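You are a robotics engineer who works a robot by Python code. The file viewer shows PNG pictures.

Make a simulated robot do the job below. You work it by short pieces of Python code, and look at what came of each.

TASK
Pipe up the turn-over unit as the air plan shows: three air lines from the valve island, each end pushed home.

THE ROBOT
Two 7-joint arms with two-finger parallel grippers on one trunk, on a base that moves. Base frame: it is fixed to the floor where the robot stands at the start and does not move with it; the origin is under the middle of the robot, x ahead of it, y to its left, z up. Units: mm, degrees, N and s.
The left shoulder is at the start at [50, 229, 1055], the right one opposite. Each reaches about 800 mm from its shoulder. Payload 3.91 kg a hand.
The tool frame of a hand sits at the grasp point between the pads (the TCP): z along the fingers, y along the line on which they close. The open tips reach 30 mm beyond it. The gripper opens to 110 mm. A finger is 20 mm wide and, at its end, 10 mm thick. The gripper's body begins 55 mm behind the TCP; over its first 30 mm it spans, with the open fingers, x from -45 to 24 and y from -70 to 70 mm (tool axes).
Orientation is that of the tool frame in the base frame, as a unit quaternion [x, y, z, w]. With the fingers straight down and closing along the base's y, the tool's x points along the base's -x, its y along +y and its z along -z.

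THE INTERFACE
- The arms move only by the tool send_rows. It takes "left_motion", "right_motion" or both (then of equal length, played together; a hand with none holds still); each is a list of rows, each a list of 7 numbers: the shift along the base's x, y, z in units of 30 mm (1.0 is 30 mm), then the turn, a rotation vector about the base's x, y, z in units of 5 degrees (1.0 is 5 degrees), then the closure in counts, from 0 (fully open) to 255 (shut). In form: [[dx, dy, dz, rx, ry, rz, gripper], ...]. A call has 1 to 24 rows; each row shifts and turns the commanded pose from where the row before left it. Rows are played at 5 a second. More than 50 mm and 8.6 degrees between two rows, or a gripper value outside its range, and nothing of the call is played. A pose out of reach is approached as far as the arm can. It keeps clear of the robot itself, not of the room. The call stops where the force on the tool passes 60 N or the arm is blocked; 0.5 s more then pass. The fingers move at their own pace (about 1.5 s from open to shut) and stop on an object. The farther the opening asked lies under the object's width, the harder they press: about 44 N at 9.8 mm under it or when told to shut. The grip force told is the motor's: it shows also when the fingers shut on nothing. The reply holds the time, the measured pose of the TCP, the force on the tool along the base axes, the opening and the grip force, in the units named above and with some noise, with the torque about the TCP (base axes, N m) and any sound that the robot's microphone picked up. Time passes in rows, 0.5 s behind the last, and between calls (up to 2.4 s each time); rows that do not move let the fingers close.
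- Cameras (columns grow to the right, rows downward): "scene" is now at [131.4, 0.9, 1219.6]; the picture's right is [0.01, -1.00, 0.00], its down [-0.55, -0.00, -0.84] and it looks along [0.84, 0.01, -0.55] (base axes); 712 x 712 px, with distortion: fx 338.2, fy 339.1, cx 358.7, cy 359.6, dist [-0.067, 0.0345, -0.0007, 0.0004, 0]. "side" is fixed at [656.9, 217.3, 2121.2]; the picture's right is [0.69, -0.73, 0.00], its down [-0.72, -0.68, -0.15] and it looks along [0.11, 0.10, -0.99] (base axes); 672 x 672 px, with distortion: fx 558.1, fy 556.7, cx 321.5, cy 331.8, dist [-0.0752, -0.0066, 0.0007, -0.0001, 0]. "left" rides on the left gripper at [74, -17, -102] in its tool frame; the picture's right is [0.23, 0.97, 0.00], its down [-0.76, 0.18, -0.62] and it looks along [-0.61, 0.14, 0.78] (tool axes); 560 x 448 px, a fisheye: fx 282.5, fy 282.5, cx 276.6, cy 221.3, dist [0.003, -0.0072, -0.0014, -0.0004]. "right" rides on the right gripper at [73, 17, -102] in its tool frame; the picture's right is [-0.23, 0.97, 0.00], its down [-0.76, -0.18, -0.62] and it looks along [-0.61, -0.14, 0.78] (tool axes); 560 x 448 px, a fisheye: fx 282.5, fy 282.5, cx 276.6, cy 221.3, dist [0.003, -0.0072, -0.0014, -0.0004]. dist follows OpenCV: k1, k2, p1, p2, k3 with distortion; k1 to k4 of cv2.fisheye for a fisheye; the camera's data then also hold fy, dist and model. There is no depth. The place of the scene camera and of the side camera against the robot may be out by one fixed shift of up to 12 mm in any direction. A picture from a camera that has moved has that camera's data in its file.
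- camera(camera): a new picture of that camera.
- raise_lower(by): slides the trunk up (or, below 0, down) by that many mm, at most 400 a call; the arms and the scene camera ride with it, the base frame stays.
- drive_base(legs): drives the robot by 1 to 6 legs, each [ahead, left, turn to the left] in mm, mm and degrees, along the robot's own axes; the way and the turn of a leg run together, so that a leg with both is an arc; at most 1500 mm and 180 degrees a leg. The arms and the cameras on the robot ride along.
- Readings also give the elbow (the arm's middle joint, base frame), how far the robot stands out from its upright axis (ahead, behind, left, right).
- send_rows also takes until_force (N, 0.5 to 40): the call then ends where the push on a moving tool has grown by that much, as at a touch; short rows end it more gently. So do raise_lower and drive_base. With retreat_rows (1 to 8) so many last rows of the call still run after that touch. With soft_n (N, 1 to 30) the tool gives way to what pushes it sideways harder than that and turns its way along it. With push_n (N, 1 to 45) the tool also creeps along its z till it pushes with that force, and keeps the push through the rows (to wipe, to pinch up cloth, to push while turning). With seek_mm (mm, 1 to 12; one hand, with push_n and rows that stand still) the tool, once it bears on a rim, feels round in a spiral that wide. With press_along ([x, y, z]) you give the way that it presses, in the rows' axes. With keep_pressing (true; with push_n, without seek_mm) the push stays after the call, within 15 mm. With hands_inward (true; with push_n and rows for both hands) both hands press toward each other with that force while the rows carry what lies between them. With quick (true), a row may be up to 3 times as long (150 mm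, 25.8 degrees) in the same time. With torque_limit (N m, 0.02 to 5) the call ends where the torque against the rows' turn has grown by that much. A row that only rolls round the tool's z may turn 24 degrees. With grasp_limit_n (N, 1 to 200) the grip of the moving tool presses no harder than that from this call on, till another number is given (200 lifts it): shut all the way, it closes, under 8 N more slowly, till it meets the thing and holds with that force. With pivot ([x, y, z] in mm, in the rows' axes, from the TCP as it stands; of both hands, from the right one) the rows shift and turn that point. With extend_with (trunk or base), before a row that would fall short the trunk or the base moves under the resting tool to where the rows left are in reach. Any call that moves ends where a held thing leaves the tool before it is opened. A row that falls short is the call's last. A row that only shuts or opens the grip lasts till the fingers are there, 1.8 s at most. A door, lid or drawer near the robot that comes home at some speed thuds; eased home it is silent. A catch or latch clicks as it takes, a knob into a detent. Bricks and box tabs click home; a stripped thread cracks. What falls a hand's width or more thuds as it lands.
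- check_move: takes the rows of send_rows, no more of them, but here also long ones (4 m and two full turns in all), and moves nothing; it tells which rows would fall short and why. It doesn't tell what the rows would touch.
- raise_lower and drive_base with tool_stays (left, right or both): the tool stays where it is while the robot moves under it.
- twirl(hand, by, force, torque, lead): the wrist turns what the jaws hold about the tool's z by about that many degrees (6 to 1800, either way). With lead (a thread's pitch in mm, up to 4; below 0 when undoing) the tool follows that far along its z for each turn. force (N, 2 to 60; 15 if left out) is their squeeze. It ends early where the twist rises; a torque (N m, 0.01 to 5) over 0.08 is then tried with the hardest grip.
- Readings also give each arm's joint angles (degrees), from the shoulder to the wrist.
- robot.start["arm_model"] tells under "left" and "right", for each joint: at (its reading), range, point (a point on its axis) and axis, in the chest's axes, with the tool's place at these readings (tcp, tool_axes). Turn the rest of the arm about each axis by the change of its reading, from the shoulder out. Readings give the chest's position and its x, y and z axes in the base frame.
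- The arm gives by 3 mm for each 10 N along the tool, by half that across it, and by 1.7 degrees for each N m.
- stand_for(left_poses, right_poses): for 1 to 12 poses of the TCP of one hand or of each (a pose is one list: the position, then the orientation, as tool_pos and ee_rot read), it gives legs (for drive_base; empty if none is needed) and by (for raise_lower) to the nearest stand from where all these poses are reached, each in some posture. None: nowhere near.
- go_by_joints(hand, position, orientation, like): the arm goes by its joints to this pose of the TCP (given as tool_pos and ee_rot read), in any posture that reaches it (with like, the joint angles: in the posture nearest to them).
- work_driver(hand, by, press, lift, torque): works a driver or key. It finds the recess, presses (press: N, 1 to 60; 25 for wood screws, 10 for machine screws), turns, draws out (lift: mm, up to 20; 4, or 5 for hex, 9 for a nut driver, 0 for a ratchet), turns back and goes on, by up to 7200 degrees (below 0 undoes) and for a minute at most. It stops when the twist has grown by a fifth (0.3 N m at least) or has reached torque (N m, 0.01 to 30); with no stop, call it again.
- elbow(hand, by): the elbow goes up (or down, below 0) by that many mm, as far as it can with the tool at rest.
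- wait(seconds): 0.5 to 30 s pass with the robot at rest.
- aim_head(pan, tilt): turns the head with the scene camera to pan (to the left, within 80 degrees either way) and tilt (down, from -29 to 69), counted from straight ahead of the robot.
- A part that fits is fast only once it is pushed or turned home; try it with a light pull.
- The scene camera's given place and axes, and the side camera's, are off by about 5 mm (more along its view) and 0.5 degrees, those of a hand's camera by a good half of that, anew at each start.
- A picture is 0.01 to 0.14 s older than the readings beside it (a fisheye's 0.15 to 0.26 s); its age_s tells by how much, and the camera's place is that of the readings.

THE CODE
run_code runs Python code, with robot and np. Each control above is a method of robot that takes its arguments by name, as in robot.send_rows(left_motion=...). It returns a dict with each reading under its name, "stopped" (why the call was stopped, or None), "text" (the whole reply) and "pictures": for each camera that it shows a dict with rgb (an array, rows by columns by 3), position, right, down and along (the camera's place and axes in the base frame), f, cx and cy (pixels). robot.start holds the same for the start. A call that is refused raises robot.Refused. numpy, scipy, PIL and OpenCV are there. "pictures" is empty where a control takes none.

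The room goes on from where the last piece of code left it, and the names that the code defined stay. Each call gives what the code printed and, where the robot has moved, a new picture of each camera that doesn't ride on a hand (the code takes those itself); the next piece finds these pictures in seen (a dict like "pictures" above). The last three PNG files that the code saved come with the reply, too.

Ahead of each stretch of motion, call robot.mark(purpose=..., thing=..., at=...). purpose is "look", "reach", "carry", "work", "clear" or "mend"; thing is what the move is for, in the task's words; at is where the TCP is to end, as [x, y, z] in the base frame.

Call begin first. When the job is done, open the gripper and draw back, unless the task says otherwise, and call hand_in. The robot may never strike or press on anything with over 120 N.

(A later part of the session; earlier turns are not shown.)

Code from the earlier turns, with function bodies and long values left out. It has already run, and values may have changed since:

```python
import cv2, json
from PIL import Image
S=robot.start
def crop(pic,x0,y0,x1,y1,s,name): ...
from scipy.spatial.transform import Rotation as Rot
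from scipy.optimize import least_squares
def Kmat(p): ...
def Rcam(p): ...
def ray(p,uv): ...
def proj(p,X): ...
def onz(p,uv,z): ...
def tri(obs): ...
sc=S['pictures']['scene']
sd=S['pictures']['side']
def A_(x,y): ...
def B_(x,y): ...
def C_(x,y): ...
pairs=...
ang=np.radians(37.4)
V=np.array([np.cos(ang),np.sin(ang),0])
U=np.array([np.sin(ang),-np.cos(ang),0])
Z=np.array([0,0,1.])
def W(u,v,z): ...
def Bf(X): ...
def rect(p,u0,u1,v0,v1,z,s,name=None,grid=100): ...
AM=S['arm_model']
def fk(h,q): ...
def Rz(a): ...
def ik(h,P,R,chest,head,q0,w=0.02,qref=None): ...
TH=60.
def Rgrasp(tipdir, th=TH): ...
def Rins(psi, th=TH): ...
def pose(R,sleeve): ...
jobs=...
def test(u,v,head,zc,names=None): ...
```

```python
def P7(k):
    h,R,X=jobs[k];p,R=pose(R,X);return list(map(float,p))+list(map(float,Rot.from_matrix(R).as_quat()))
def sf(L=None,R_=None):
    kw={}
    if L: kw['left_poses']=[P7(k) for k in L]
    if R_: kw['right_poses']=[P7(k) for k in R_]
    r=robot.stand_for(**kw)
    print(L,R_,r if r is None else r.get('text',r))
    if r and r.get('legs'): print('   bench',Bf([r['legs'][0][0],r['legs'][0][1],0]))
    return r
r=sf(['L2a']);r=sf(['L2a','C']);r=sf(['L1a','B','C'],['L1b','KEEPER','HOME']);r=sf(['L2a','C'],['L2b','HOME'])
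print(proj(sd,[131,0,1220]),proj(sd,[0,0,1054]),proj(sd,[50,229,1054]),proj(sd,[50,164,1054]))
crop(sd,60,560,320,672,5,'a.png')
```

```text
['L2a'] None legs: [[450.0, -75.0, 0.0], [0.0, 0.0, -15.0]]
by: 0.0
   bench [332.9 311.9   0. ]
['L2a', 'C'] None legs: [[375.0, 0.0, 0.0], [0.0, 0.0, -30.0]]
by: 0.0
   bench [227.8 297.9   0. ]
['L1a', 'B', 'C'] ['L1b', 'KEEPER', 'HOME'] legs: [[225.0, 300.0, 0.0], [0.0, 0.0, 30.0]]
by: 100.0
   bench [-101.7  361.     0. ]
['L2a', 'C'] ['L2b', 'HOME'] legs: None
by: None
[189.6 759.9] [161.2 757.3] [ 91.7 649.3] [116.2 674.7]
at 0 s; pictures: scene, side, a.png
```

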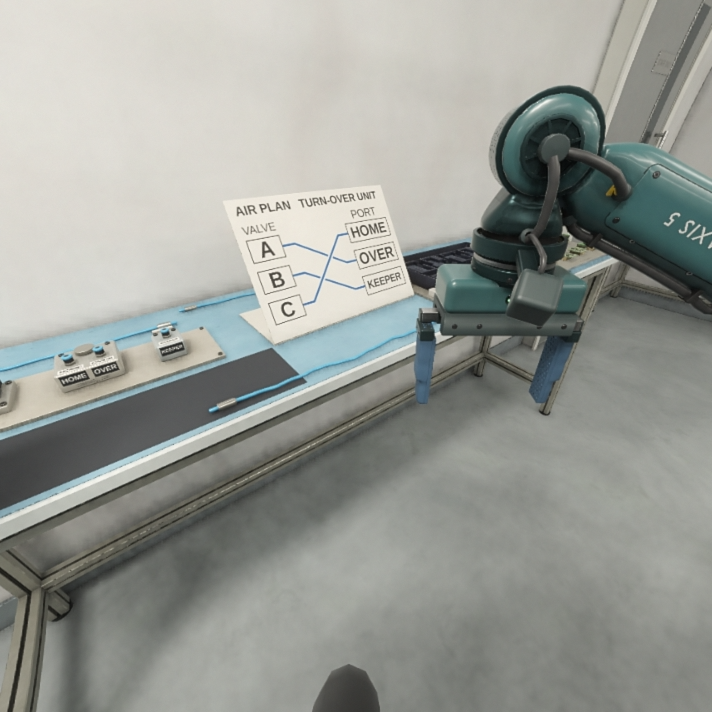

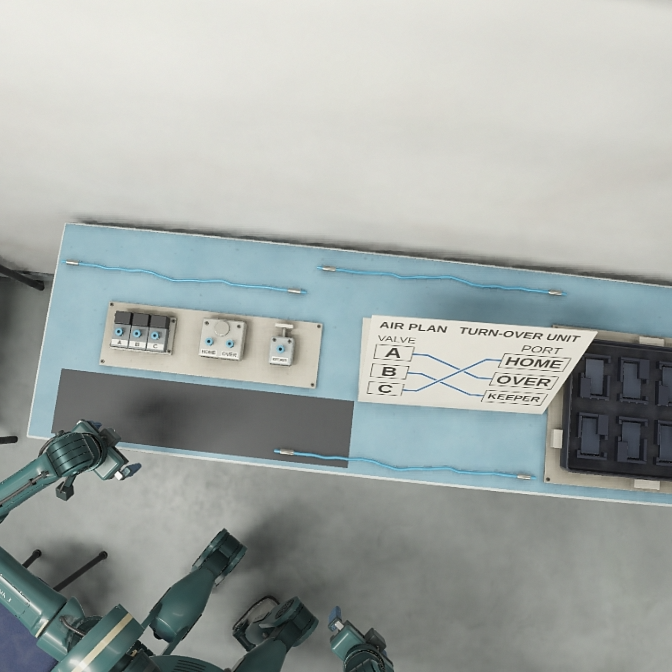

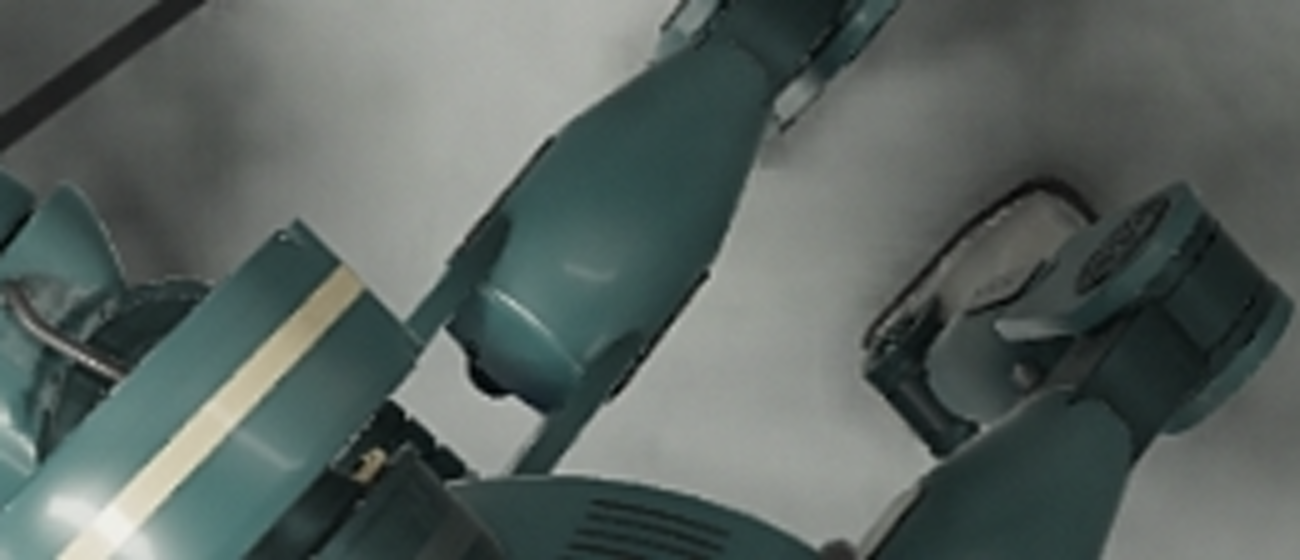

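```python
def toolpose(r,h): return np.array(r[h+'_tool_pos'],float),Rot.from_quat(r[h+'_ee_rot']).as_matrix()
for h in('left','right'):
    p=S['pictures'][h];T,R=toolpose(S,h)
    print(h,'cam in tool',R.T@(p['position']-T))
    im=cv2.resize(p['rgb'],None,fx=3,fy=3,interpolation=cv2.INTER_CUBIC)
    for sy in(-1,1):
        for x in(-10,10):
            for y in (55,65):
                for z in(30,0,-30):
                    uv=proj(p,T+R@np.array([x,sy*y,z]))
                    cv2.circle(im,tuple(int(round(a*3+1)) for a in uv),3,(255,0,0) if z==30 else (255,255,0),-1)
    Image.fromarray(im[350:950,200:1500]).save(h+'.png')
planP=np.array([W(300+420*a,698+150*b+12*a,860+265*b) for a in np.linspace(0,1,30) for b in np.linspace(0,1,25)])
def segd(P,a,b):
    d=b-a;t=np.clip((P-a)@d/(d@d),0,1);return np.linalg.norm(P-(a+t[:,None]*d),axis=1).min()
QR=np.array([70,35,-80,80,70,-95,-40.])
def test(u,v,head,zc,names=None):
    print('stand',u,v,head,zc)
    for k,(h,R,X) in jobs.items():
        if names and k not in names: continue
        q,e,pts=ik(h,*pose(R,X),W(u,v,zc),head,QR)
        print(' ',k,h,round(e,1),q.round(0),'elbow',Bf(pts[3]).round(0),'wrist',Bf(pts[5]).round(0),'plan',round(segd(planP,pts[3],pts[5])),round(segd(planP,pts[1],pts[3])))
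for st in [(130,370,0,1154),(130,380,5,1154),(100,370,-5,1154),(160,380,5,1154),(160,370,0,1154)]: test(*st,['L2a'])
test(-70,390,37.4,1154)
```

```text
left cam in tool [  75.1  -18.9 -103.9]
right cam in tool [  72.3   17.  -102.2]
stand 130 370 0 1154
  L2a left 0.0 [  88.   24. -110.   51.   89.  -99.  -26.] elbow [  67.  846. 1135.] wrist [ 314.  994. 1047.] plan 128 233
stand 130 380 5 1154
  L2a left 0.0 [  87.   15. -110.   45.   88. -100.  -29.] elbow [  73.  835. 1129.] wrist [ 314.  994. 1047.] plan 124 228
stand 100 370 -5 1154
  L2a left 0.0 [  88.   27. -111.   52.   90.  -99.  -24.] elbow [  62.  856. 1136.] wrist [ 314.  994. 1047.] plan 131 238
stand 160 380 5 1154
  L2a left 0.0 [  88.   22. -110.   54.   88.  -99.  -26.] elbow [  68.  846. 1137.] wrist [ 314.  994. 1047.] plan 127 232
stand 160 370 0 1154
  L2a left 0.0 [  89.   30. -110.   59.   88.  -99.  -24.] elbow [  65.  854. 1140.] wrist [ 314.  994. 1047.] plan 130 236
stand -70 390 37.4 1154
  L2a left 214.8 [ 80. -23. -90.  40.  66. -90. -29.] elbow [-159.  714. 1107.] wrist [  99.  865. 1081.] plan 204 472
  L1a left 0.0 [  85.   33. -102.   71.   68.  -94.  -50.] elbow [-453.  708. 1127.] wrist [-291.  949. 1047.] plan 604 704
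  L3a left 121.4 [  59.  -23.  -91.   87.   71. -115.   22.] elbow [-159.  679. 1012.] wrist [ 130.  604. 1048.] plan 244 469
  C left 0.2 [  0.  30. -24. 143.  21. -65.  12.] elbow [-448.  459.  882.] wrist [-264.  639. 1037.] plan 581 704
  B left 0.2 [ -8.  26.  -9. 143.  33. -66.  -2.] elbow [-432.  421.  874.] wrist [-305.  639. 1037.] plan 621 704
  A left 0.2 [ 29.  79. -58. 142.  15. -33.  56.] elbow [-600.  487. 1092.] wrist [-346.  639. 1037.] plan 661 704
  L2b right 0.0 [  85.   21. -102.   57.   70.  -94.  -51.] elbow [ 251.  735. 1121.] wrist [  93.  980. 1047.] plan 93 109
  L1b right 0.0 [  88.   18. -108.   70.   77.  -96.  -36.] elbow [ 238.  740. 1139.] wrist [  26.  933. 1047.] plan 115 118
  L3b right 29.3 [  87.   60. -122.  144.   62. -103.   -0.] elbow [ 419.  609. 1135.] wrist [ 138.  630. 1032.] plan 179 216
  HOME right 0.1 [ 12.  29. -42. 140.  10. -69.  25.] elbow [296. 513. 885.] wrist [  69.  639. 1037.] plan 176 187
  OVER right 0.2 [  3.  31. -28. 142.  19. -66.  15.] elbow [310. 470. 884.] wrist [ 114.  639. 1037.] plan 194 230
  KEEPER right 0.1 [ 42.  84. -72. 141.  12. -27.  61.] elbow [ 466.  478. 1121.] wrist [ 226.  639. 1037.] plan 157 324
at 0 s; pictures: left.png, right.png
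```

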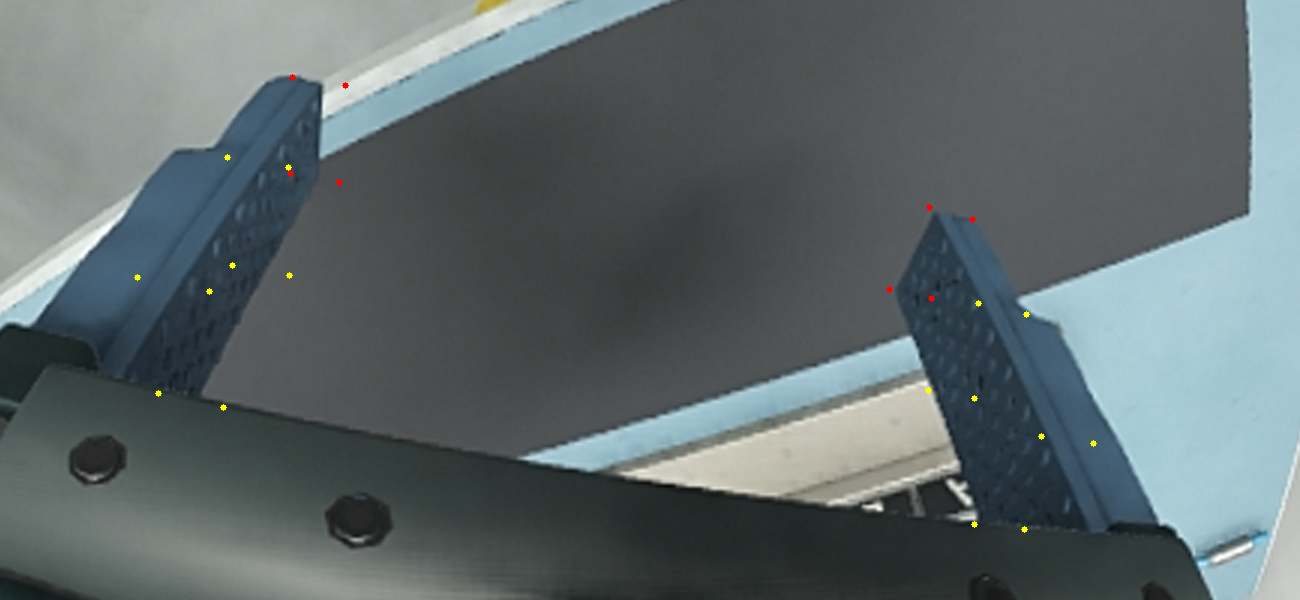

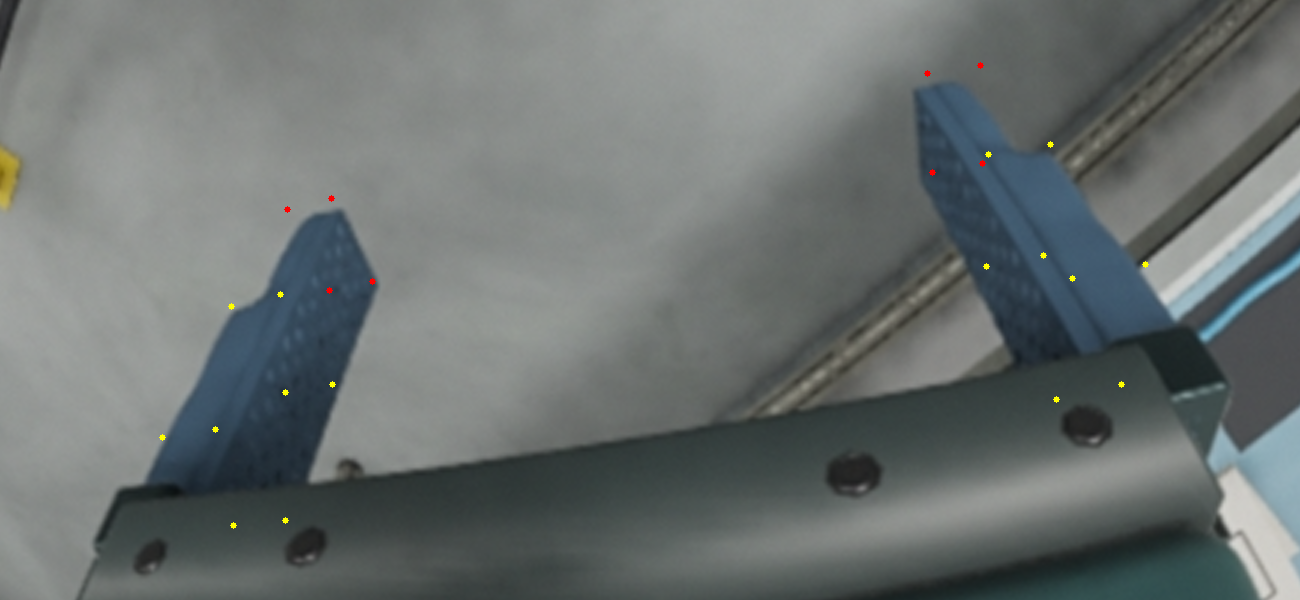

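```python
for k,u in dict(A=-240,B=-199,C=-158).items(): jobs[k]=('left',Rins(35),W(u,791,930))
for k,u in dict(HOME=-37,OVER=8,KEEPER=120).items(): jobs[k]=('right',Rins(-35),W(u,791,930))
jobs['L2b']=('right',Rgrasp(U),W(170,965,862))
QR=np.array([60,50,-70,100,60,-75,0.])
test(150,360,0,1194,['L2a'])
for st in [(-70,350,37.4,1194),(-90,360,37.4,1194),(-90,360,42,1194)]: test(*st,['L1a','L1b','L2b','A','B','C','HOME','OVER','KEEPER'])
for i in range(3):
    r=robot.camera(camera='left');T,R=toolpose(r,'left') if 'left_tool_pos' in r else (None,None)
    p=r['pictures']['left'];print(p['position'],T,r['t'] if 't' in r else None)
print(r['text'])
```

```text
stand 150 360 0 1194
  L2a left 0.0 [  80.   26. -102.   48.   80.  -98.  -29.] elbow [  77.  835. 1140.] wrist [ 314.  994. 1047.] plan 122 224
stand -70 350 37.4 1194
  L1a left 0.0 [ 76.  24. -93.  51.  59. -90. -59.] elbow [-407.  683. 1124.] wrist [-291.  949. 1047.] plan 604 712
  C left 0.0 [ 20.  48. -48. 131.  16. -49.  36.] elbow [-519.  486.  992.] wrist [-264.  639. 1037.] plan 581 734
  B left 0.0 [ 16.  56. -44. 132.  21. -41.  35.] elbow [-550.  465. 1023.] wrist [-305.  639. 1037.] plan 621 734
  A left 0.0 [ 14.  66. -42. 131.  24. -32.  36.] elbow [-577.  448. 1064.] wrist [-346.  639. 1037.] plan 661 734
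  L2b right 0.0 [ 76.   9. -92.  37.  59. -92. -58.] elbow [ 186.  700. 1119.] wrist [  63.  965. 1047.] plan 156 170
  L1b right 0.0 [ 79.  11. -99.  51.  66. -94. -47.] elbow [ 199.  701. 1130.] wrist [  26.  933. 1047.] plan 158 165
  HOME right 0.0 [ 24.  37. -55. 129.   9. -56.  38.] elbow [334. 516. 965.] wrist [  69.  639. 1037.] plan 194 211
  OVER right 0.0 [ 20.  46. -49. 131.  14. -50.  37.] elbow [371. 491. 986.] wrist [ 114.  639. 1037.] plan 198 244
  KEEPER right 0.0 [ 15.  71. -43. 130.  25. -27.  39.] elbow [ 448.  443. 1088.] wrist [ 226.  639. 1037.] plan 157 338
stand -90 360 37.4 1194
  L1a left 0.0 [ 77.  24. -95.  55.  61. -92. -55.] elbow [-427.  693. 1128.] wrist [-291.  949. 1047.] plan 604 727
  C left 0.0 [ 20.  45. -51. 132.  11. -52.  38.] elbow [-526.  501.  981.] wrist [-264.  639. 1037.] plan 581 745
  B left 0.0 [ 16.  53. -46. 133.  17. -45.  37.] elbow [-558.  479. 1008.] wrist [-305.  639. 1037.] plan 621 745
  A left 0.0 [ 13.  62. -41. 133.  21. -37.  37.] elbow [-587.  459. 1044.] wrist [-346.  639. 1037.] plan 661 745
  L2b right 0.0 [ 77.  14. -94.  45.  61. -92. -56.] elbow [ 197.  707. 1123.] wrist [  63.  965. 1047.] plan 147 160
  L1b right 0.0 [  79.   16. -100.   57.   67.  -94.  -45.] elbow [ 205.  708. 1134.] wrist [  26.  933. 1047.] plan 152 158
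  HOME right 0.0 [ 21.  42. -53. 132.  10. -54.  38.] elbow [333. 510. 973.] wrist [  69.  639. 1037.] plan 200 220
  OVER right 0.0 [ 17.  51. -47. 133.  15. -47.  37.] elbow [ 369.  485. 1000.] wrist [ 114.  639. 1037.] plan 203 256
  KEEPER right 0.0 [ 16.  78. -47. 131.  19. -21.  47.] elbow [ 439.  445. 1122.] wrist [ 226.  639. 1037.] plan 157 353
stand -90 360 42 1194
  L1a left 0.0 [ 77.  15. -94.  46.  59. -91. -60.] elbow [-407.  682. 1122.] wrist [-291.  949. 1047.] plan 604 718
  C left 0.0 [ 24.  40. -54. 129.  15. -52.  34.] elbow [-516.  489.  972.] wrist [-264.  639. 1037.] plan 581 757
  B left 0.0 [ 22.  48. -50. 130.  20. -46.  32.] elbow [-548.  467.  995.] wrist [-305.  639. 1037.] plan 621 757
  A left 0.0 [ 20.  56. -47. 130.  26. -39.  30.] elbow [-578.  447. 1026.] wrist [-346.  639. 1037.] plan 661 757
  L2b right 0.0 [ 78.  24. -96.  54.  63. -93. -51.] elbow [ 217.  720. 1130.] wrist [  63.  965. 1047.] plan 129 140
  L1b right 0.0 [  80.   24. -101.   65.   68.  -95.  -41.] elbow [ 219.  722. 1140.] wrist [  26.  933. 1047.] plan 137 142
  HOME right 0.0 [ 17.  47. -50. 135.   6. -54.  43.] elbow [342. 524. 984.] wrist [  69.  639. 1037.] plan 194 213
  OVER right 0.1 [ 11.  56. -43. 136.  11. -46.  43.] elbow [ 379.  498. 1016.] wrist [ 114.  639. 1037.] plan 200 253
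  KEEPER right 0.1 [ 37.  88. -75. 133.  -9. -20.  80.] elbow [ 440.  477. 1172.] wrist [ 226.  639. 1037.] plan 157 350
[ 239.3  456.4 1086.6] None None
[ 239.3  456.4 1086.6] None None
[ 239.3  456.4 1086.6] None None
taken
at 0 s; pictures: none, as the robot has not moved
```

```python
st={}
def upd(r):
    for k,v in r.items():
        if k not in('pictures','text'): st[k]=v
    return r
upd(S)
def brief(r,hs=('left','right')):
    print('t',r.get('t'),'stopped',r.get('stopped'))
    for h in hs:
        if h+'_tool_pos' in r:
            print(' ',h,'uvz',Bf(r[h+'_tool_pos']),'F',Bf(r[h+'_force']),'w',r[h+'_grip_width'],'gf',r[h+'_grasp_force'],'q',np.round(r[h+'_joint angles']),'elb',Bf(r[h+'_elbow']).round(0))
g=W(150,345,0)
robot.mark(purpose='reach',thing='air line behind the air plan',at=list(map(float,pose(*jobs['L2a'][1:])[0])))
r=upd(robot.raise_lower(by=140));brief(r)
r=upd(robot.drive_base(legs=[[float(g[0]),float(g[1])-1,0]]));print(r['text'])
r=upd(robot.aim_head(pan=48,tilt=48));brief(r)
```

```text
t 2.4 stopped None
  left uvz [-186.9  537.3 1122.5] F [-0.5 -0.2 -0.2] w 110.3 gf 0.1 q [  49.  100.  -32.  111.  102. -104.   16.] elb [-409.  351. 1236.]
  right uvz [ 341.9  238.6 1157.5] F [-0.4  1.1  0.8] w 109.8 gf 0.1 q [  94.   34.  -66.  108.  -78.  114. -103.] elb [ 499.   15. 1224.]
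t: 9.1
left_tool_pos: [667.2, 563.5, 1125.2]
left_ee_rot: [-0.003, 1.0, 0.0, 0.001]
left_force: [-0.1, 0.4, 0.2]
left_wrist_torque: [-0.01, -0.01, -0.01]
left_grip_width: 110.3
left_grasp_force: 0.0
left_joint angles: [49.3, 99.6, -31.8, 110.8, 102.6, -104.3, 16.1]
left_elbow: [384.3, 623.2, 1235.8]
right_tool_pos: [752.5, -37.1, 1157.7]
right_ee_rot: [-0.002, 1.0, 0.001, -0.001]
right_force: [0.8, 0.5, 0.0]
right_wrist_torque: [0.0, -0.02, -0.01]
right_grip_width: 109.8
right_grasp_force: 0.0
right_joint angles: [94.3, 34.0, -66.0, 107.4, -77.9, 113.9, -103.2]
right_elbow: [672.5, -297.9, 1223.5]
trunk travel left (down, up): [-416.0, 87.0]
robot x, y, heading: [354.6, 91.2, 0.1]
stands out: [442.0, 295.0, 596.0, 455.0]
chest position: [355.6, 87.3, 1194.0]
chest axes: [[1.0, 0.0039, 0.0], [-0.0039, 1.0, 0.0], [0.0, 0.0, 1.0]]
head pan, tilt: [0.5, 33.1]
stops so far: 1
stopped in leg 1: the robot was blocked (the scanner: something stands in the base's way); the commanded pose is now the measured one
t 10.7 stopped None
  left uvz [ -42.4  872.3 1125.2] F [0.1 0.  0. ] w 110.3 gf 0.1 q [  49.  100.  -32.  111.  103. -104.   16.] elb [-262.  684. 1236.]
  right uvz [ 486.5  575.3 1157.7] F [ 0.7 -0.1  0.2] w 109.8 gf 0.0 q [  94.   34.  -66.  107.  -78.  114. -103.] elb [ 645.  353. 1224.]
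at 11 s; pictures: scene, side
```

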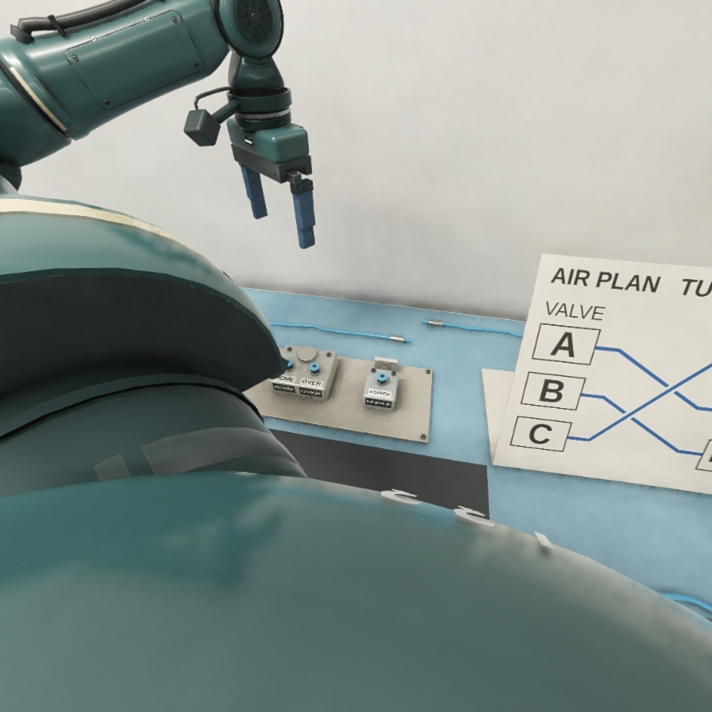

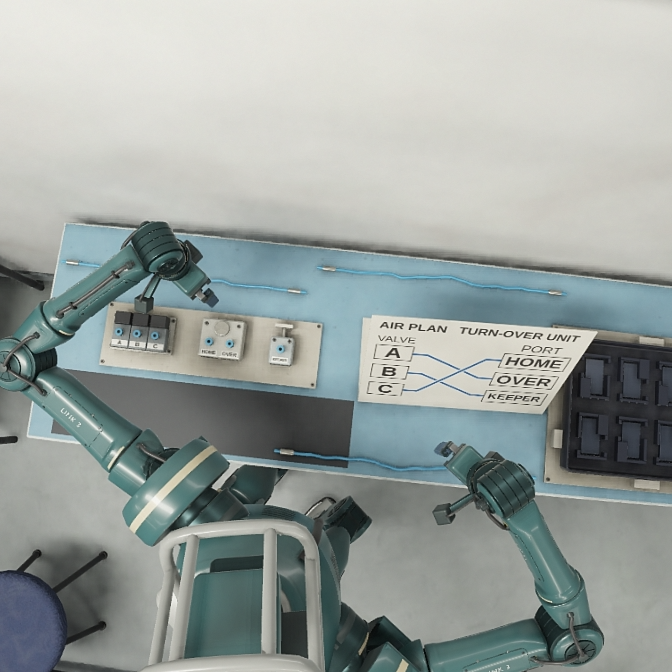

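```python
from scipy.spatial.transform import Slerp
from scipy.interpolate import CubicSpline, PchipInterpolator
grip={'left':0,'right':0}
def cnt(w): return float(np.clip(255*(1-w/110.),0,255))
def cur(h): return toolpose(st,h)
def dense(h,wps,start=None,N=200):
    P0,R0=start if start is not None else cur(h)
    Ps=[P0]+[np.array(w[0],float) for w in wps];Rs=[R0]+[w[1] for w in wps]
    d=[max(np.linalg.norm(Ps[i+1]-Ps[i])/40,np.degrees(Rot.from_matrix(Rs[i+1]@Rs[i].T).magnitude())/7,1e-3) for i in range(len(wps))]
    s=np.r_[0,np.cumsum(d)]
    fp=PchipInterpolator(s,np.array(Ps));fr=Slerp(s,Rot.from_matrix(np.array(Rs)))
    return s[-1],lambda a:(fp(a*s[-1]),fr(np.clip(a*s[-1],0,s[-1])))
def mkrows(f,n,g0,g1,ease=True):
    a=np.linspace(0,1,n+1)
    if ease and n>3:
        k=np.minimum(np.minimum(np.arange(n)+1,n-np.arange(n))/2.5,1);a=np.r_[0,np.cumsum(k)]/k.sum()
    P,R=f(a);rows=[]
    for i in range(n):
        rows.append(list(map(float,np.r_[(P[i+1]-P[i])/30,np.degrees((R[i+1]*R[i].inv()).as_rotvec())/5,g1])))
    return rows
def plan(wp,w=None,speed=1.,n=None,start=None):
    fs={h:dense(h,wp[h],None if start is None else start.get(h)) for h in wp}
    if n is None: n=int(np.ceil(max(v[0] for v in fs.values())/speed))+(2 if max(v[0] for v in fs.values())/speed>2 else 0)
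    while True:
        out={h+'_motion':mkrows(fs[h][1],n,grip[h],(w or {}).get(h,grip[h])) for h in wp}
        if all(np.linalg.norm(r[:3])*30<49 and np.linalg.norm(r[3:6])*5<8.4 for m in out.values() for r in m): return out
        n+=1
def play(m,**kw):
    n=len(next(iter(m.values())))
    k=int(np.ceil(n/24));sz=int(np.ceil(n/k))
    for i in range(0,n,sz):
        r=upd(robot.send_rows(**{a:b[i:i+sz] for a,b in m.items()},**kw))
        if r['stopped']: print('STOP',r['stopped']);break
    for a,b in m.items(): grip[a.split('_')[0]]=b[-1][6]
    return r
def chk(m):
    r=robot.check_move(**m);print(r['text']);return r
def L(x): return [float(a) for a in x]
def cam(h): return robot.camera(camera=h)['pictures'][h]
def save(p,name,s=2):
    Image.fromarray(cv2.resize(p['rgb'],None,fx=s,fy=s,interpolation=cv2.INTER_CUBIC)).save(name)
RgL=Rgrasp(-U);RgR=Rgrasp(U)
m=plan({'left':[(W(130,960,990),RgL)]},{'left':cnt(34)})
print(len(m['left_motion']));c=chk(m)
print(c.keys())
```

```text
11
every row is in reach
dict_keys(['stopped', 'text', 'every row is in reach', 'pictures'])
at 11 s; pictures: scene, side
```

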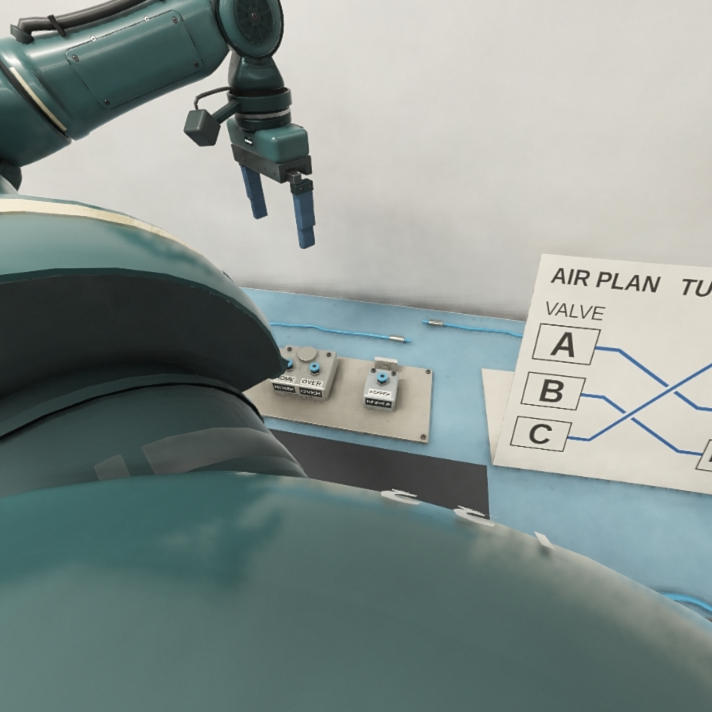

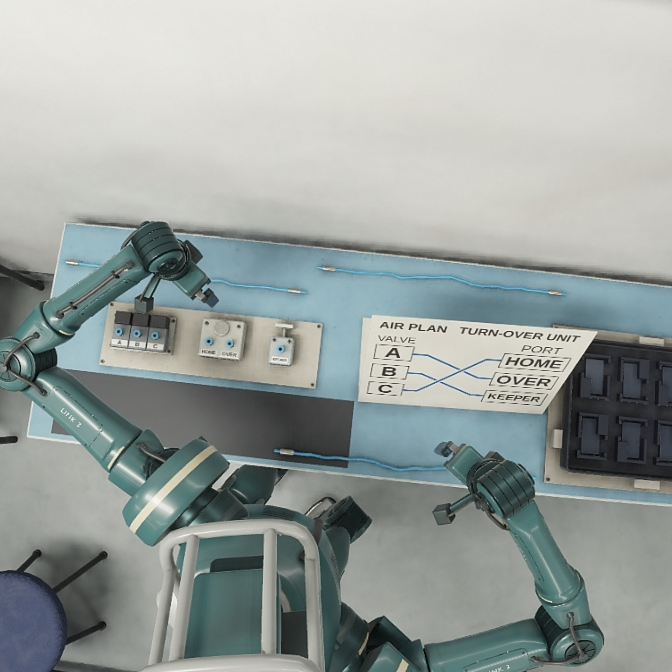

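```python
pL0=cam('left');save(pL0,'a.png');sd1=seen['side'];sc1=seen['scene']
robot.mark(purpose='reach',thing='air line behind the air plan, left end',at=L(W(219,994,889)))
r=play(m);brief(r,['left'])
pL1=cam('left');save(pL1,'b.png');rL1=dict(st)
print(cur('left')[1].T@(pL1['position']-cur('left')[0]))
```

```text
t 13.4 stopped None
  left uvz [131.8 960.2 987.5] F [0.3 0.4 0.2] w 33.6 gf 0.1 q [  90.   46. -100.   76.   80. -109.  -25.] elb [ -36.  825. 1194.]
[  74.2  -19.4 -103.8]
at 13 s; pictures: scene, side, a.png, b.png
```

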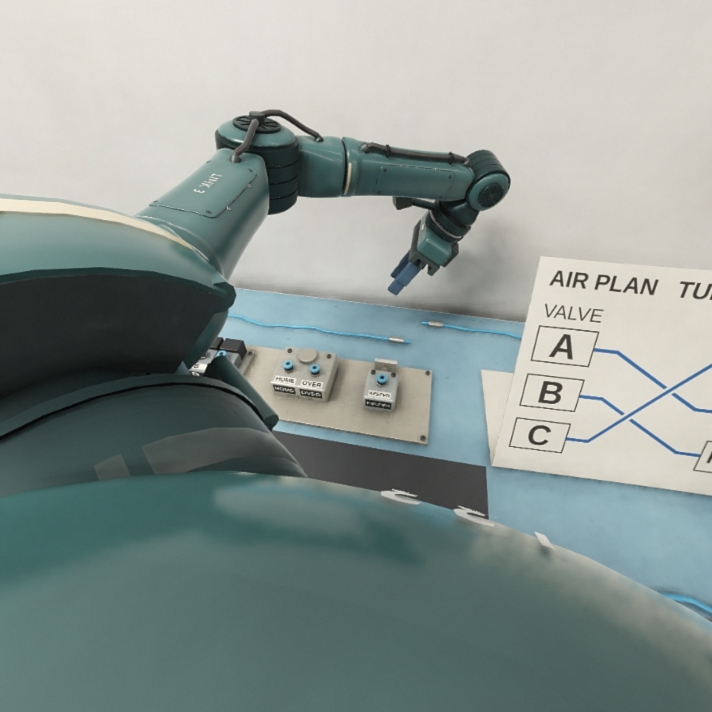

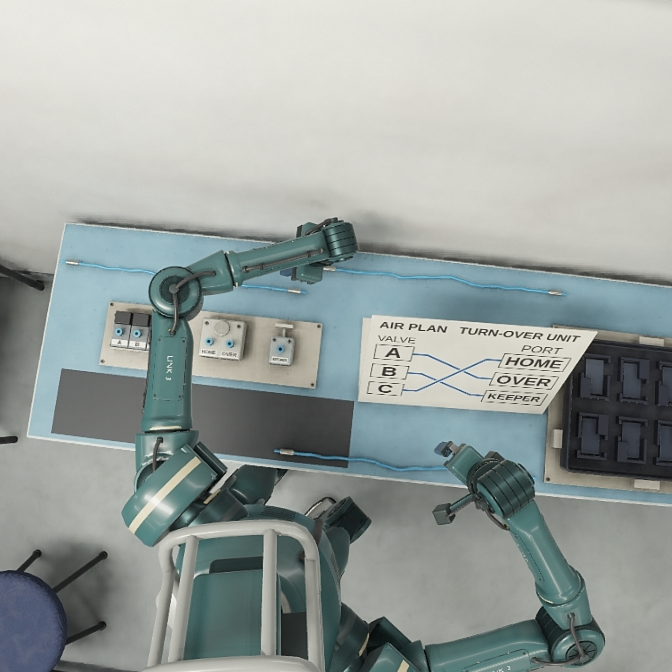

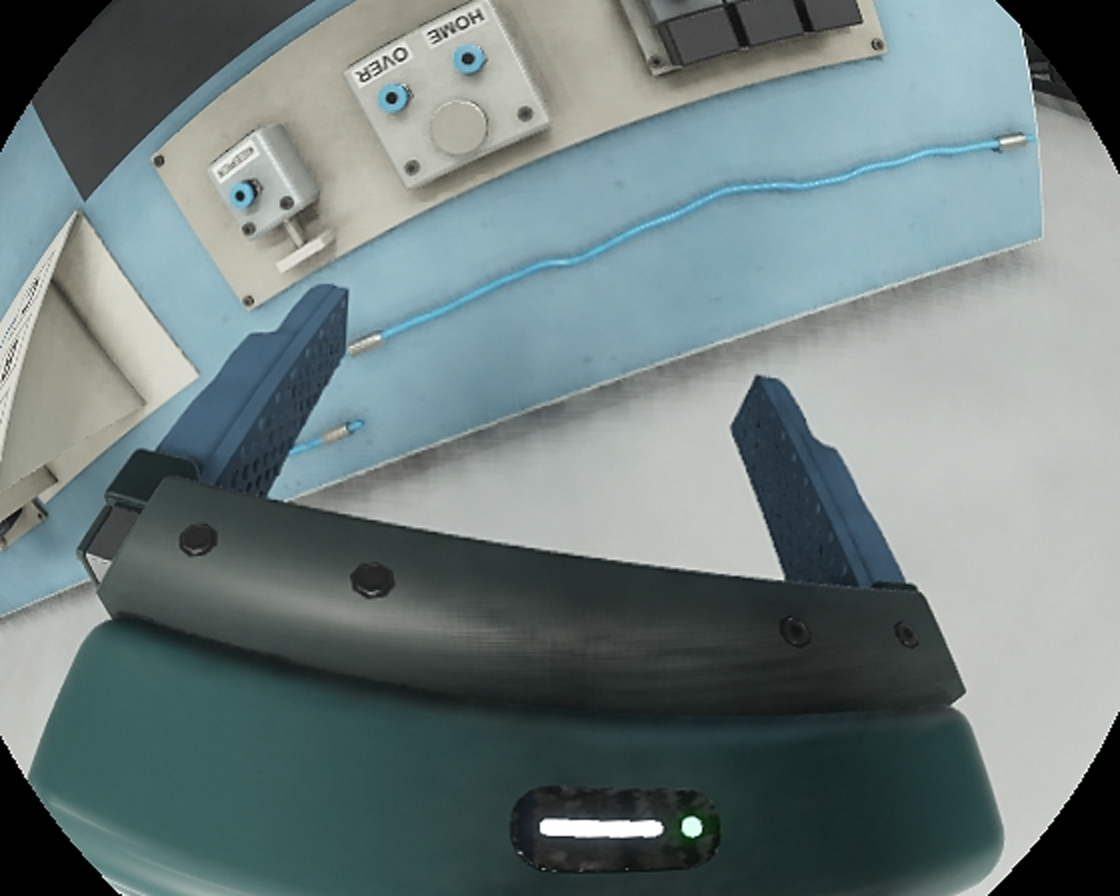

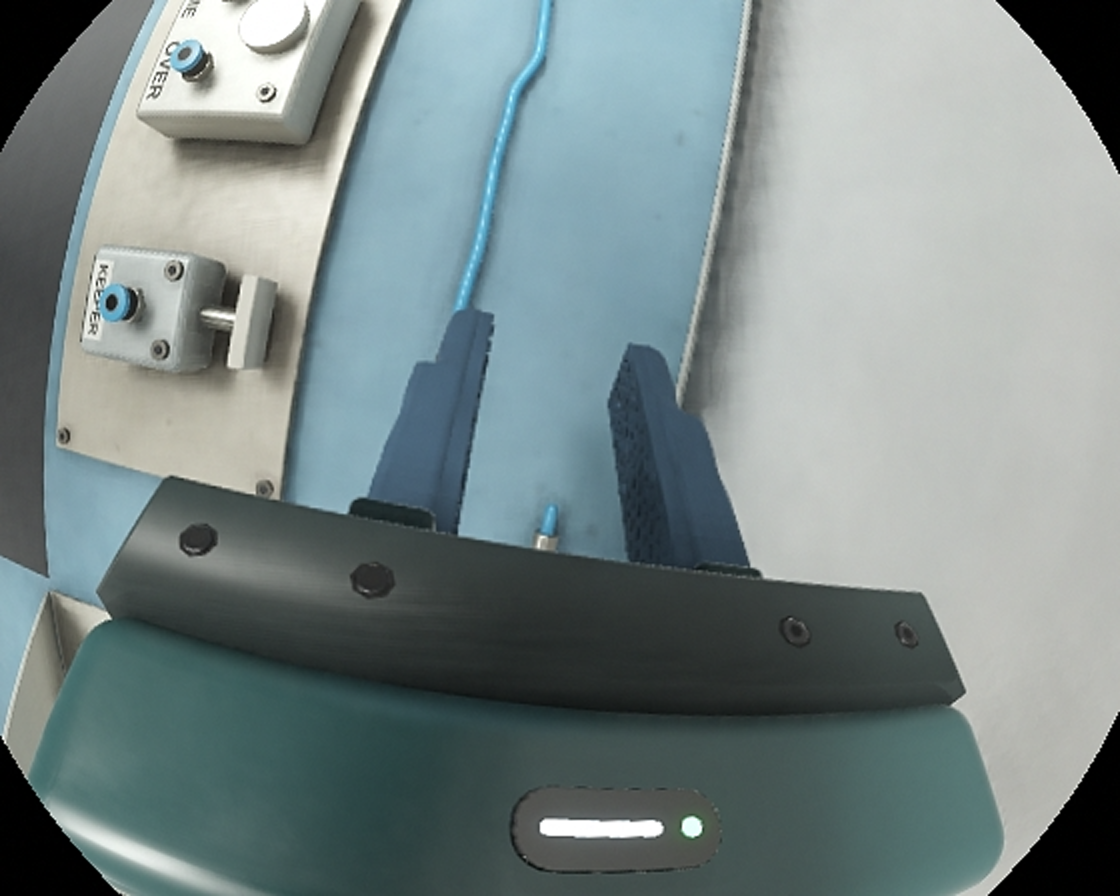

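```python
def H2(x,y): return ((x+.5)/2-.5,(y+.5)/2-.5)
F={'OVER':((391,97),(186,57)),'KEEPER':((240,195),(115,302)),'screwFR':((159,160),(64,436)),'screwBR':((248,301),(264,488)),'L2tip':((364,424),(553,505)),'L2sl0':((347,429),(546,541)),'kscrew1':((286,202),(173,270)),'kscrew2':((248,229),(160,349)),'uscrew':((411,167),(266,92)),'matBR':((84,202),(48,577))}
for k,(a,b) in F.items():
    X,res=tri([(pL0,H2(*a)),(pL1,H2(*b))]);print(k,Bf(X),res)
T,R=cur('left');print(Bf(R.T).round(3)*100)
```

```text
OVER [ 12.  779.8 909.7] [2. 2.]
KEEPER [123.2 779.  912.1] [2.2 2.2]
screwFR [198.2 711.1 863.9] [1.5 1.5]
screwBR [199.6 844.7 865.7] [1. 1.]
L2tip [182.3 982.8 862.9] [0.9 0.9]
L2sl0 [201.7 982.9 859.6] [0.2 0.2]
kscrew1 [106.5 799.5 898.9] [1.4 1.4]
kscrew2 [140.2 799.7 899.9] [1.6 1.6]
uscrew [ 25.3 822.  898.1] [1.8 1.8]
matBR [292.1 685.6 859. ] [1.7 1.7]
[[-86.4   0.5  50.4]
 [  0.5 100.   -0.3]
 [-50.4   0.  -86.4]]
at 13 s; pictures: none, as the robot has not moved
```

```python
def dark(p,uv,r=3):
    g=cv2.cvtColor(p['rgb'],cv2.COLOR_RGB2GRAY).astype(np.float32);s=6
    uv=np.array(uv,float)
    for it in range(4):
        n=int(2*r*s)+1;xs=np.linspace(-r,r,n);xx,yy=np.meshgrid(xs,xs)
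        c=cv2.remap(g,(xx+uv[0]).astype(np.float32),(yy+uv[1]).astype(np.float32),cv2.INTER_CUBIC)
        msk=xx**2+yy**2<=r*r;lo=c[msk].min();hi=np.percentile(c[msk],85)
        w=np.clip((lo+hi)/2+0.1*(hi-lo)-c,0,None)*msk
        uv=uv+np.array([(w*xx).sum(),(w*yy).sum()])/w.sum()
    return uv
def sheet(items,name,r=14,s=7,cols=7):
    tiles=[]
    for p,uv,lab in items:
        xs=np.linspace(-r,r,2*r*s+1);xx,yy=np.meshgrid(xs,xs)
        t=cv2.remap(p['rgb'],(xx+uv[0]).astype(np.float32),(yy+uv[1]).astype(np.float32),cv2.INTER_CUBIC)
        cv2.circle(t,(r*s,r*s),2,(255,0,0),-1);cv2.putText(t,lab,(2,12),0,0.42,(255,255,0),1);tiles.append(t)
    while len(tiles)%cols: tiles.append(np.zeros_like(tiles[0]))
    Image.fromarray(np.vstack([np.hstack(tiles[i:i+cols]) for i in range(0,len(tiles),cols)])).save(name)
pics={'sd':(sd,'side'),'sc':(sc,'scene'),'sc1':(sc1,'scene'),'L0':(pL0,'left'),'L1':(pL1,'left')}
OBS=[]
def add(pk,name,uv,r=None,sig=0.4):
    if r: uv=dark(pics[pk][0],uv,r)
    OBS.append((pk,name,np.array(uv,float),sig))
for n,q in {'A':(314,445),'B':(386,453),'C':(458,461),'HOME':(676,485),'OVER':(759,493),'KEEPER':(961,515),'sFR':(1090,659),'sBR':(1115,425),'sBL':(287,337),'sFL':(250,565),'us1':(667,411),'us2':(795,425),'ks1':(937,479),'ks2':(997,485),'vs1':(533,403),'vs2':(516,525)}.items(): add('sd',n,A_(*q),2.2)
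for n,q in {'HOME':(202,561),'OVER':(294,536),'KEEPER':(495,483),'sFR':(660,550),'sBR':(604,474),'us2':(320,520),'ks1':(465,493),'ks2':(519,478)}.items(): add('sc',n,B_(*q),2.0,0.6)
for n,q in {'HOME':(289,363),'OVER':(315,367),'KEEPER':(383,377),'sFR':(423,437),'sBR':(427,372)}.items(): add('sc1',n,q,2.0,0.6)
for n,q in {'HOME':(468,58),'OVER':(391,97),'KEEPER':(240,195),'sFR':(159,160),'sBR':(248,301),'sBL':(877,44),'us1':(525,114),'us2':(411,167),'ks1':(286,202),'ks2':(248,229),'vs1':(656,62)}.items(): add('L0',n,H2(*q),4.5)
for n,q in {'OVER':(186,57),'KEEPER':(115,302),'sFR':(64,436),'sBR':(264,488),'us2':(266,92),'ks1':(173,270),'ks2':(160,349)}.items(): add('L1',n,H2(*q),4.5,0.6)
sheet([(pics[a][0],uv,a+' '+n) for a,n,uv,s in OBS],'a.png',r=10,s=7,cols=10)
crop(S['pictures']['left'],140,130,400,230,5,'b.png')
crop(S['pictures']['right'],150,130,410,230,5,'c.png')
```

```text
at 13 s; pictures: a.png, b.png, c.png
```

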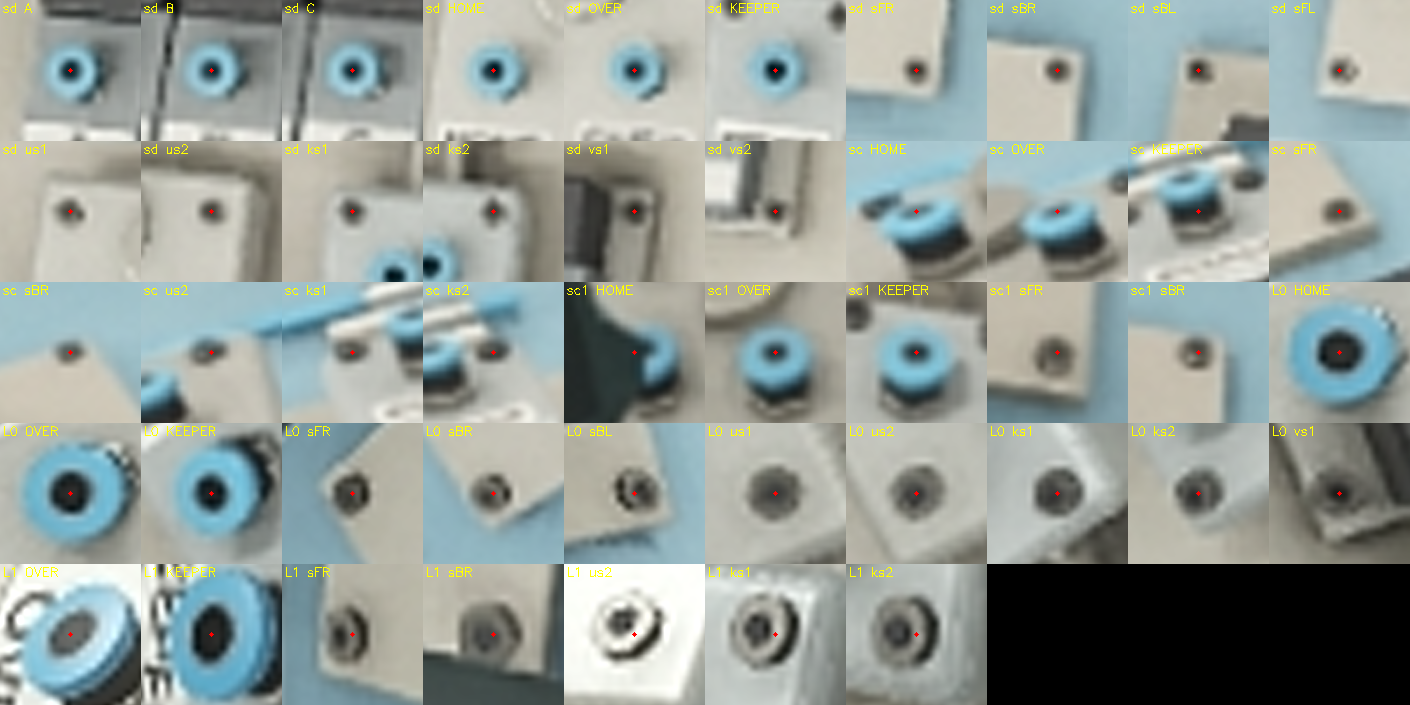

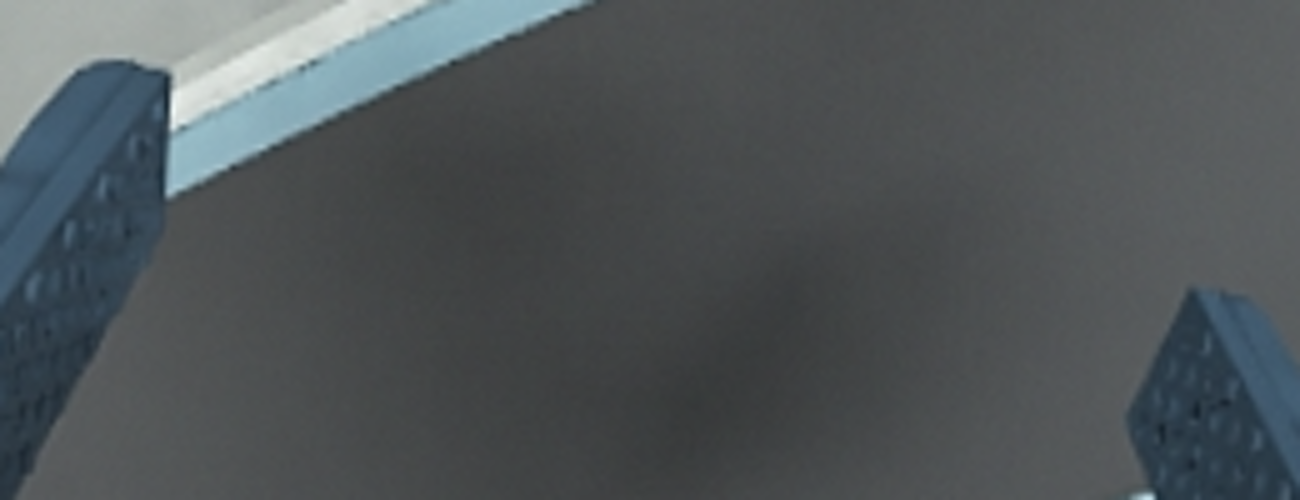

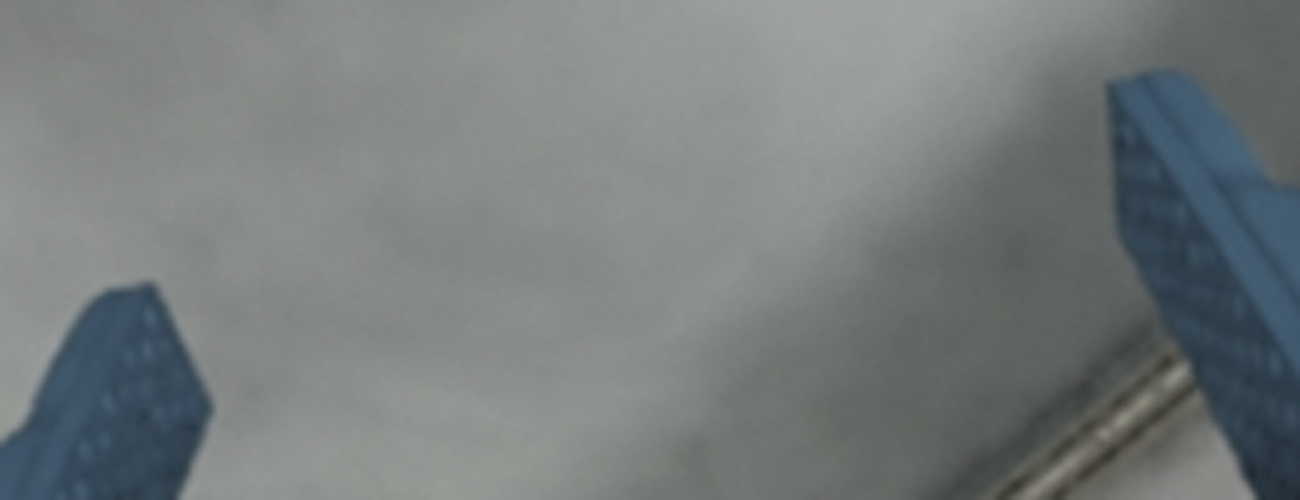

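```python
fix={('L1','us2'):(-13,-12),('L1','ks1'):(-16,-4),('L1','ks2'):(-17,-2),('L1','sFR'):(-12,0),('L1','sBR'):(-9,0)}
OBS=[(a,n,uv+np.array(fix.get((a,n),(0,0)))/7,s) for a,n,uv,s in OBS if (a,n)!=('sc1','HOME')]
MOUNT={'left':[],'right':[]}
def addmount(h,p,r):
    T,R=toolpose(r,h);MOUNT[h].append((R.T@(p['position']-T),R.T@Rcam(p)))
addmount('left',S['pictures']['left'],S);addmount('right',S['pictures']['right'],S);addmount('left',pL1,rL1)
addmount('right',cam('right'),st)
def toolcam(h,p=None):
    p=dict(S['pictures'][h] if p is None else p);p['position']=np.mean([a for a,b in MOUNT[h]],0)
    R=Rot.from_matrix(np.array([b for a,b in MOUNT[h]])).mean().as_matrix()
    p['right'],p['down'],p['along']=R.T;return p
FING={'left':[((1,-1),(173.8,144.0)),((-1,-1),(172.2,174.4)),((1,1),(378.4,187.2)),((-1,1),(364.8,213.2))],
'right':[((1,-1),(180.0,186.0)),((-1,-1),(192.4,211.2)),((1,1),(370.8,146.2)),((-1,1),(373.2,176.8))]}
def corr(p,d,shift=np.zeros(3)):
    q=dict(p);R=Rcam(p);q['position']=p['position']+R@d[:3]+shift
    R=R@Rot.from_rotvec(np.radians(d[3:])).as_matrix();q['right'],q['down'],q['along']=R.T;return q
G=['side','scene','left','right'];CAL={g:np.zeros(6) for g in G};SH=np.zeros(3);PT={}
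def fixp(p,g): return corr(p,CAL[g],SH if g in('side','scene') else np.zeros(3))
def BA(verbose=True):
    global SH,PT,PP,FG
    names=sorted({n for a,n,uv,s in OBS if sum(o[1]==n for o in OBS)>1});pk=list(pics)
    X0=[PT[n] if n in PT else tri([(fixp(*pics[a]),uv) for a,m_,uv,s in OBS if m_==n])[0] for n in names]
    x0=np.r_[np.concatenate([CAL[g] for g in G]),SH,np.zeros(3),np.zeros(6*len(pk)),np.ravel(X0)]
    by={a:[(names.index(n),uv,s) for b,n,uv,s in OBS if b==a and n in names] for a in pk}
    tc={h:toolcam(h) for h in FING}
    def un(x): return x[:24].reshape(4,6),x[24:27],x[27:30],x[30:30+6*len(pk)].reshape(-1,6),x[30+6*len(pk):].reshape(-1,3)
    def f(x,det=False):
        c,sh,fg,pp,X=un(x);out=[];D={}
        for i,a in enumerate(pk):
            if not by[a]: continue
            p,g=pics[a];q=corr(p,c[G.index(g)]+pp[i],sh if g in('side','scene') else np.zeros(3))
            e=proj(q,X[[o[0] for o in by[a]]]).reshape(-1,2)-np.array([o[1] for o in by[a]]);D[a]=e
            out.append((e/np.array([o[2] for o in by[a]])[:,None]).ravel())
        for h in FING:
            q=corr(tc[h],c[G.index(h)]);P=np.array([[sx*(10+fg[0]),sy*(55+fg[1]),30+fg[2]] for (sx,sy),uv in FING[h]])
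            e=proj(q,P)-np.array([uv for _,uv in FING[h]]);D['f'+h]=e;out.append(e.ravel()/0.5)
        out+=[(c[:2]/[4,4,7,.4,.4,.4]).ravel(),(c[2:]/[2.5,2.5,4,.25,.25,.25]).ravel(),sh/7,fg/[1,.5,.7],(pp/[.4,.4,.4,.06,.06,.06]).ravel()]
        return D if det else np.concatenate(out)
    s=least_squares(f,x0,loss='soft_l1',f_scale=2.)
    c,SH,FG,pp,X=un(s.x)
    for i,g in enumerate(G): CAL[g]=c[i]
    PT={n:X[i] for i,n in enumerate(names)};PP={a:pp[i] for i,a in enumerate(pk)}
    if verbose:
        with np.printoptions(precision=2):
            print('cost',s.cost,'SH',SH,'fg',FG)
            for g in G: print(g,CAL[g])
            print({a:round(float(np.sqrt((e**2).mean())),2) for a,e in f(s.x,True).items()})
        for n in names: print(n,Bf(PT[n]),end='; ')
        print()
BA()
for h in FING: print(h,fixp(toolcam(h),h)['position'],toolcam(h)['position'])
for k in('L2tip','L2sl0'):
    a,b=F[k];X,res=tri([(fixp(pL0,'left'),H2(*a)),(fixp(pL1,'left'),H2(*b))]);print(k,Bf(X),res)
```

```text
cost 31.911685316216282 SH [ 1.36 -6.12 -9.26] fg [-0.57  0.39 -0.68]
side [-0.57  0.64  2.38 -0.19 -0.17  0.09]
scene [-1.39  3.71  0.99  0.08 -0.06  0.18]
left [ 1.61 -0.58  6.09  0.15  0.1  -0.28]
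right [ 0.37 -0.12 -6.55  0.04 -0.05 -0.04]
{'sd': 0.1, 'sc': 1.01, 'sc1': 0.28, 'L0': 0.17, 'L1': 0.41, 'fleft': 0.37, 'fright': 0.35}
HOME [-34.3 782.7 909.2]; KEEPER [123.6 781.8 907.7]; OVER [ 11.7 782.8 908.1]; ks1 [106.6 802.9 894.4]; ks2 [140.2 802.8 894.9]; sBL [-283.4  851.2  855.5]; sBR [199.6 847.9 859.8]; sFR [198.9 714.8 859.6]; us1 [-47.  824.8 892.9]; us2 [ 25.1 824.4 893.9]; vs1 [-129.6  825.2  868.5]; 
left [ 71.7 -16.8 -98.7] [  74.6  -19.1 -103.8]
right [  77.2   18.8 -107.9] [  73.2   17.5 -102.8]
L2tip [180.8 985.6 858.6] [1.3 1.3]
L2sl0 [200.  985.7 855.5] [0.6 0.6]
at 13 s; pictures: none, as the robot has not moved
```

```python
m=plan({'left':[(W(220,985.5,922),RgL)]},speed=0.7)
r=play(m);brief(r,['left'])
robot.wait(seconds=0.5) if False else None
pL2=cam('left');rL2=dict(st);addmount('left',pL2,rL2);save(pL2,'a.png');crop(pL2,220,140,340,290,7,'b.png')
print(cur('left')[1].T@(pL2['position']-cur('left')[0]),pL2['age_s'])
```

```text
t 15.2 stopped None
  left uvz [218.8 985.5 923.4] F [ 1.2  0.2 -0.2] w 33.6 gf 0.0 q [  82.   24.  -99.   44.   78. -102.  -32.] elb [  79.  807. 1156.]
[  71.3  -17.3 -102.2] 0.244
at 15 s; pictures: scene, side, a.png, b.png
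```

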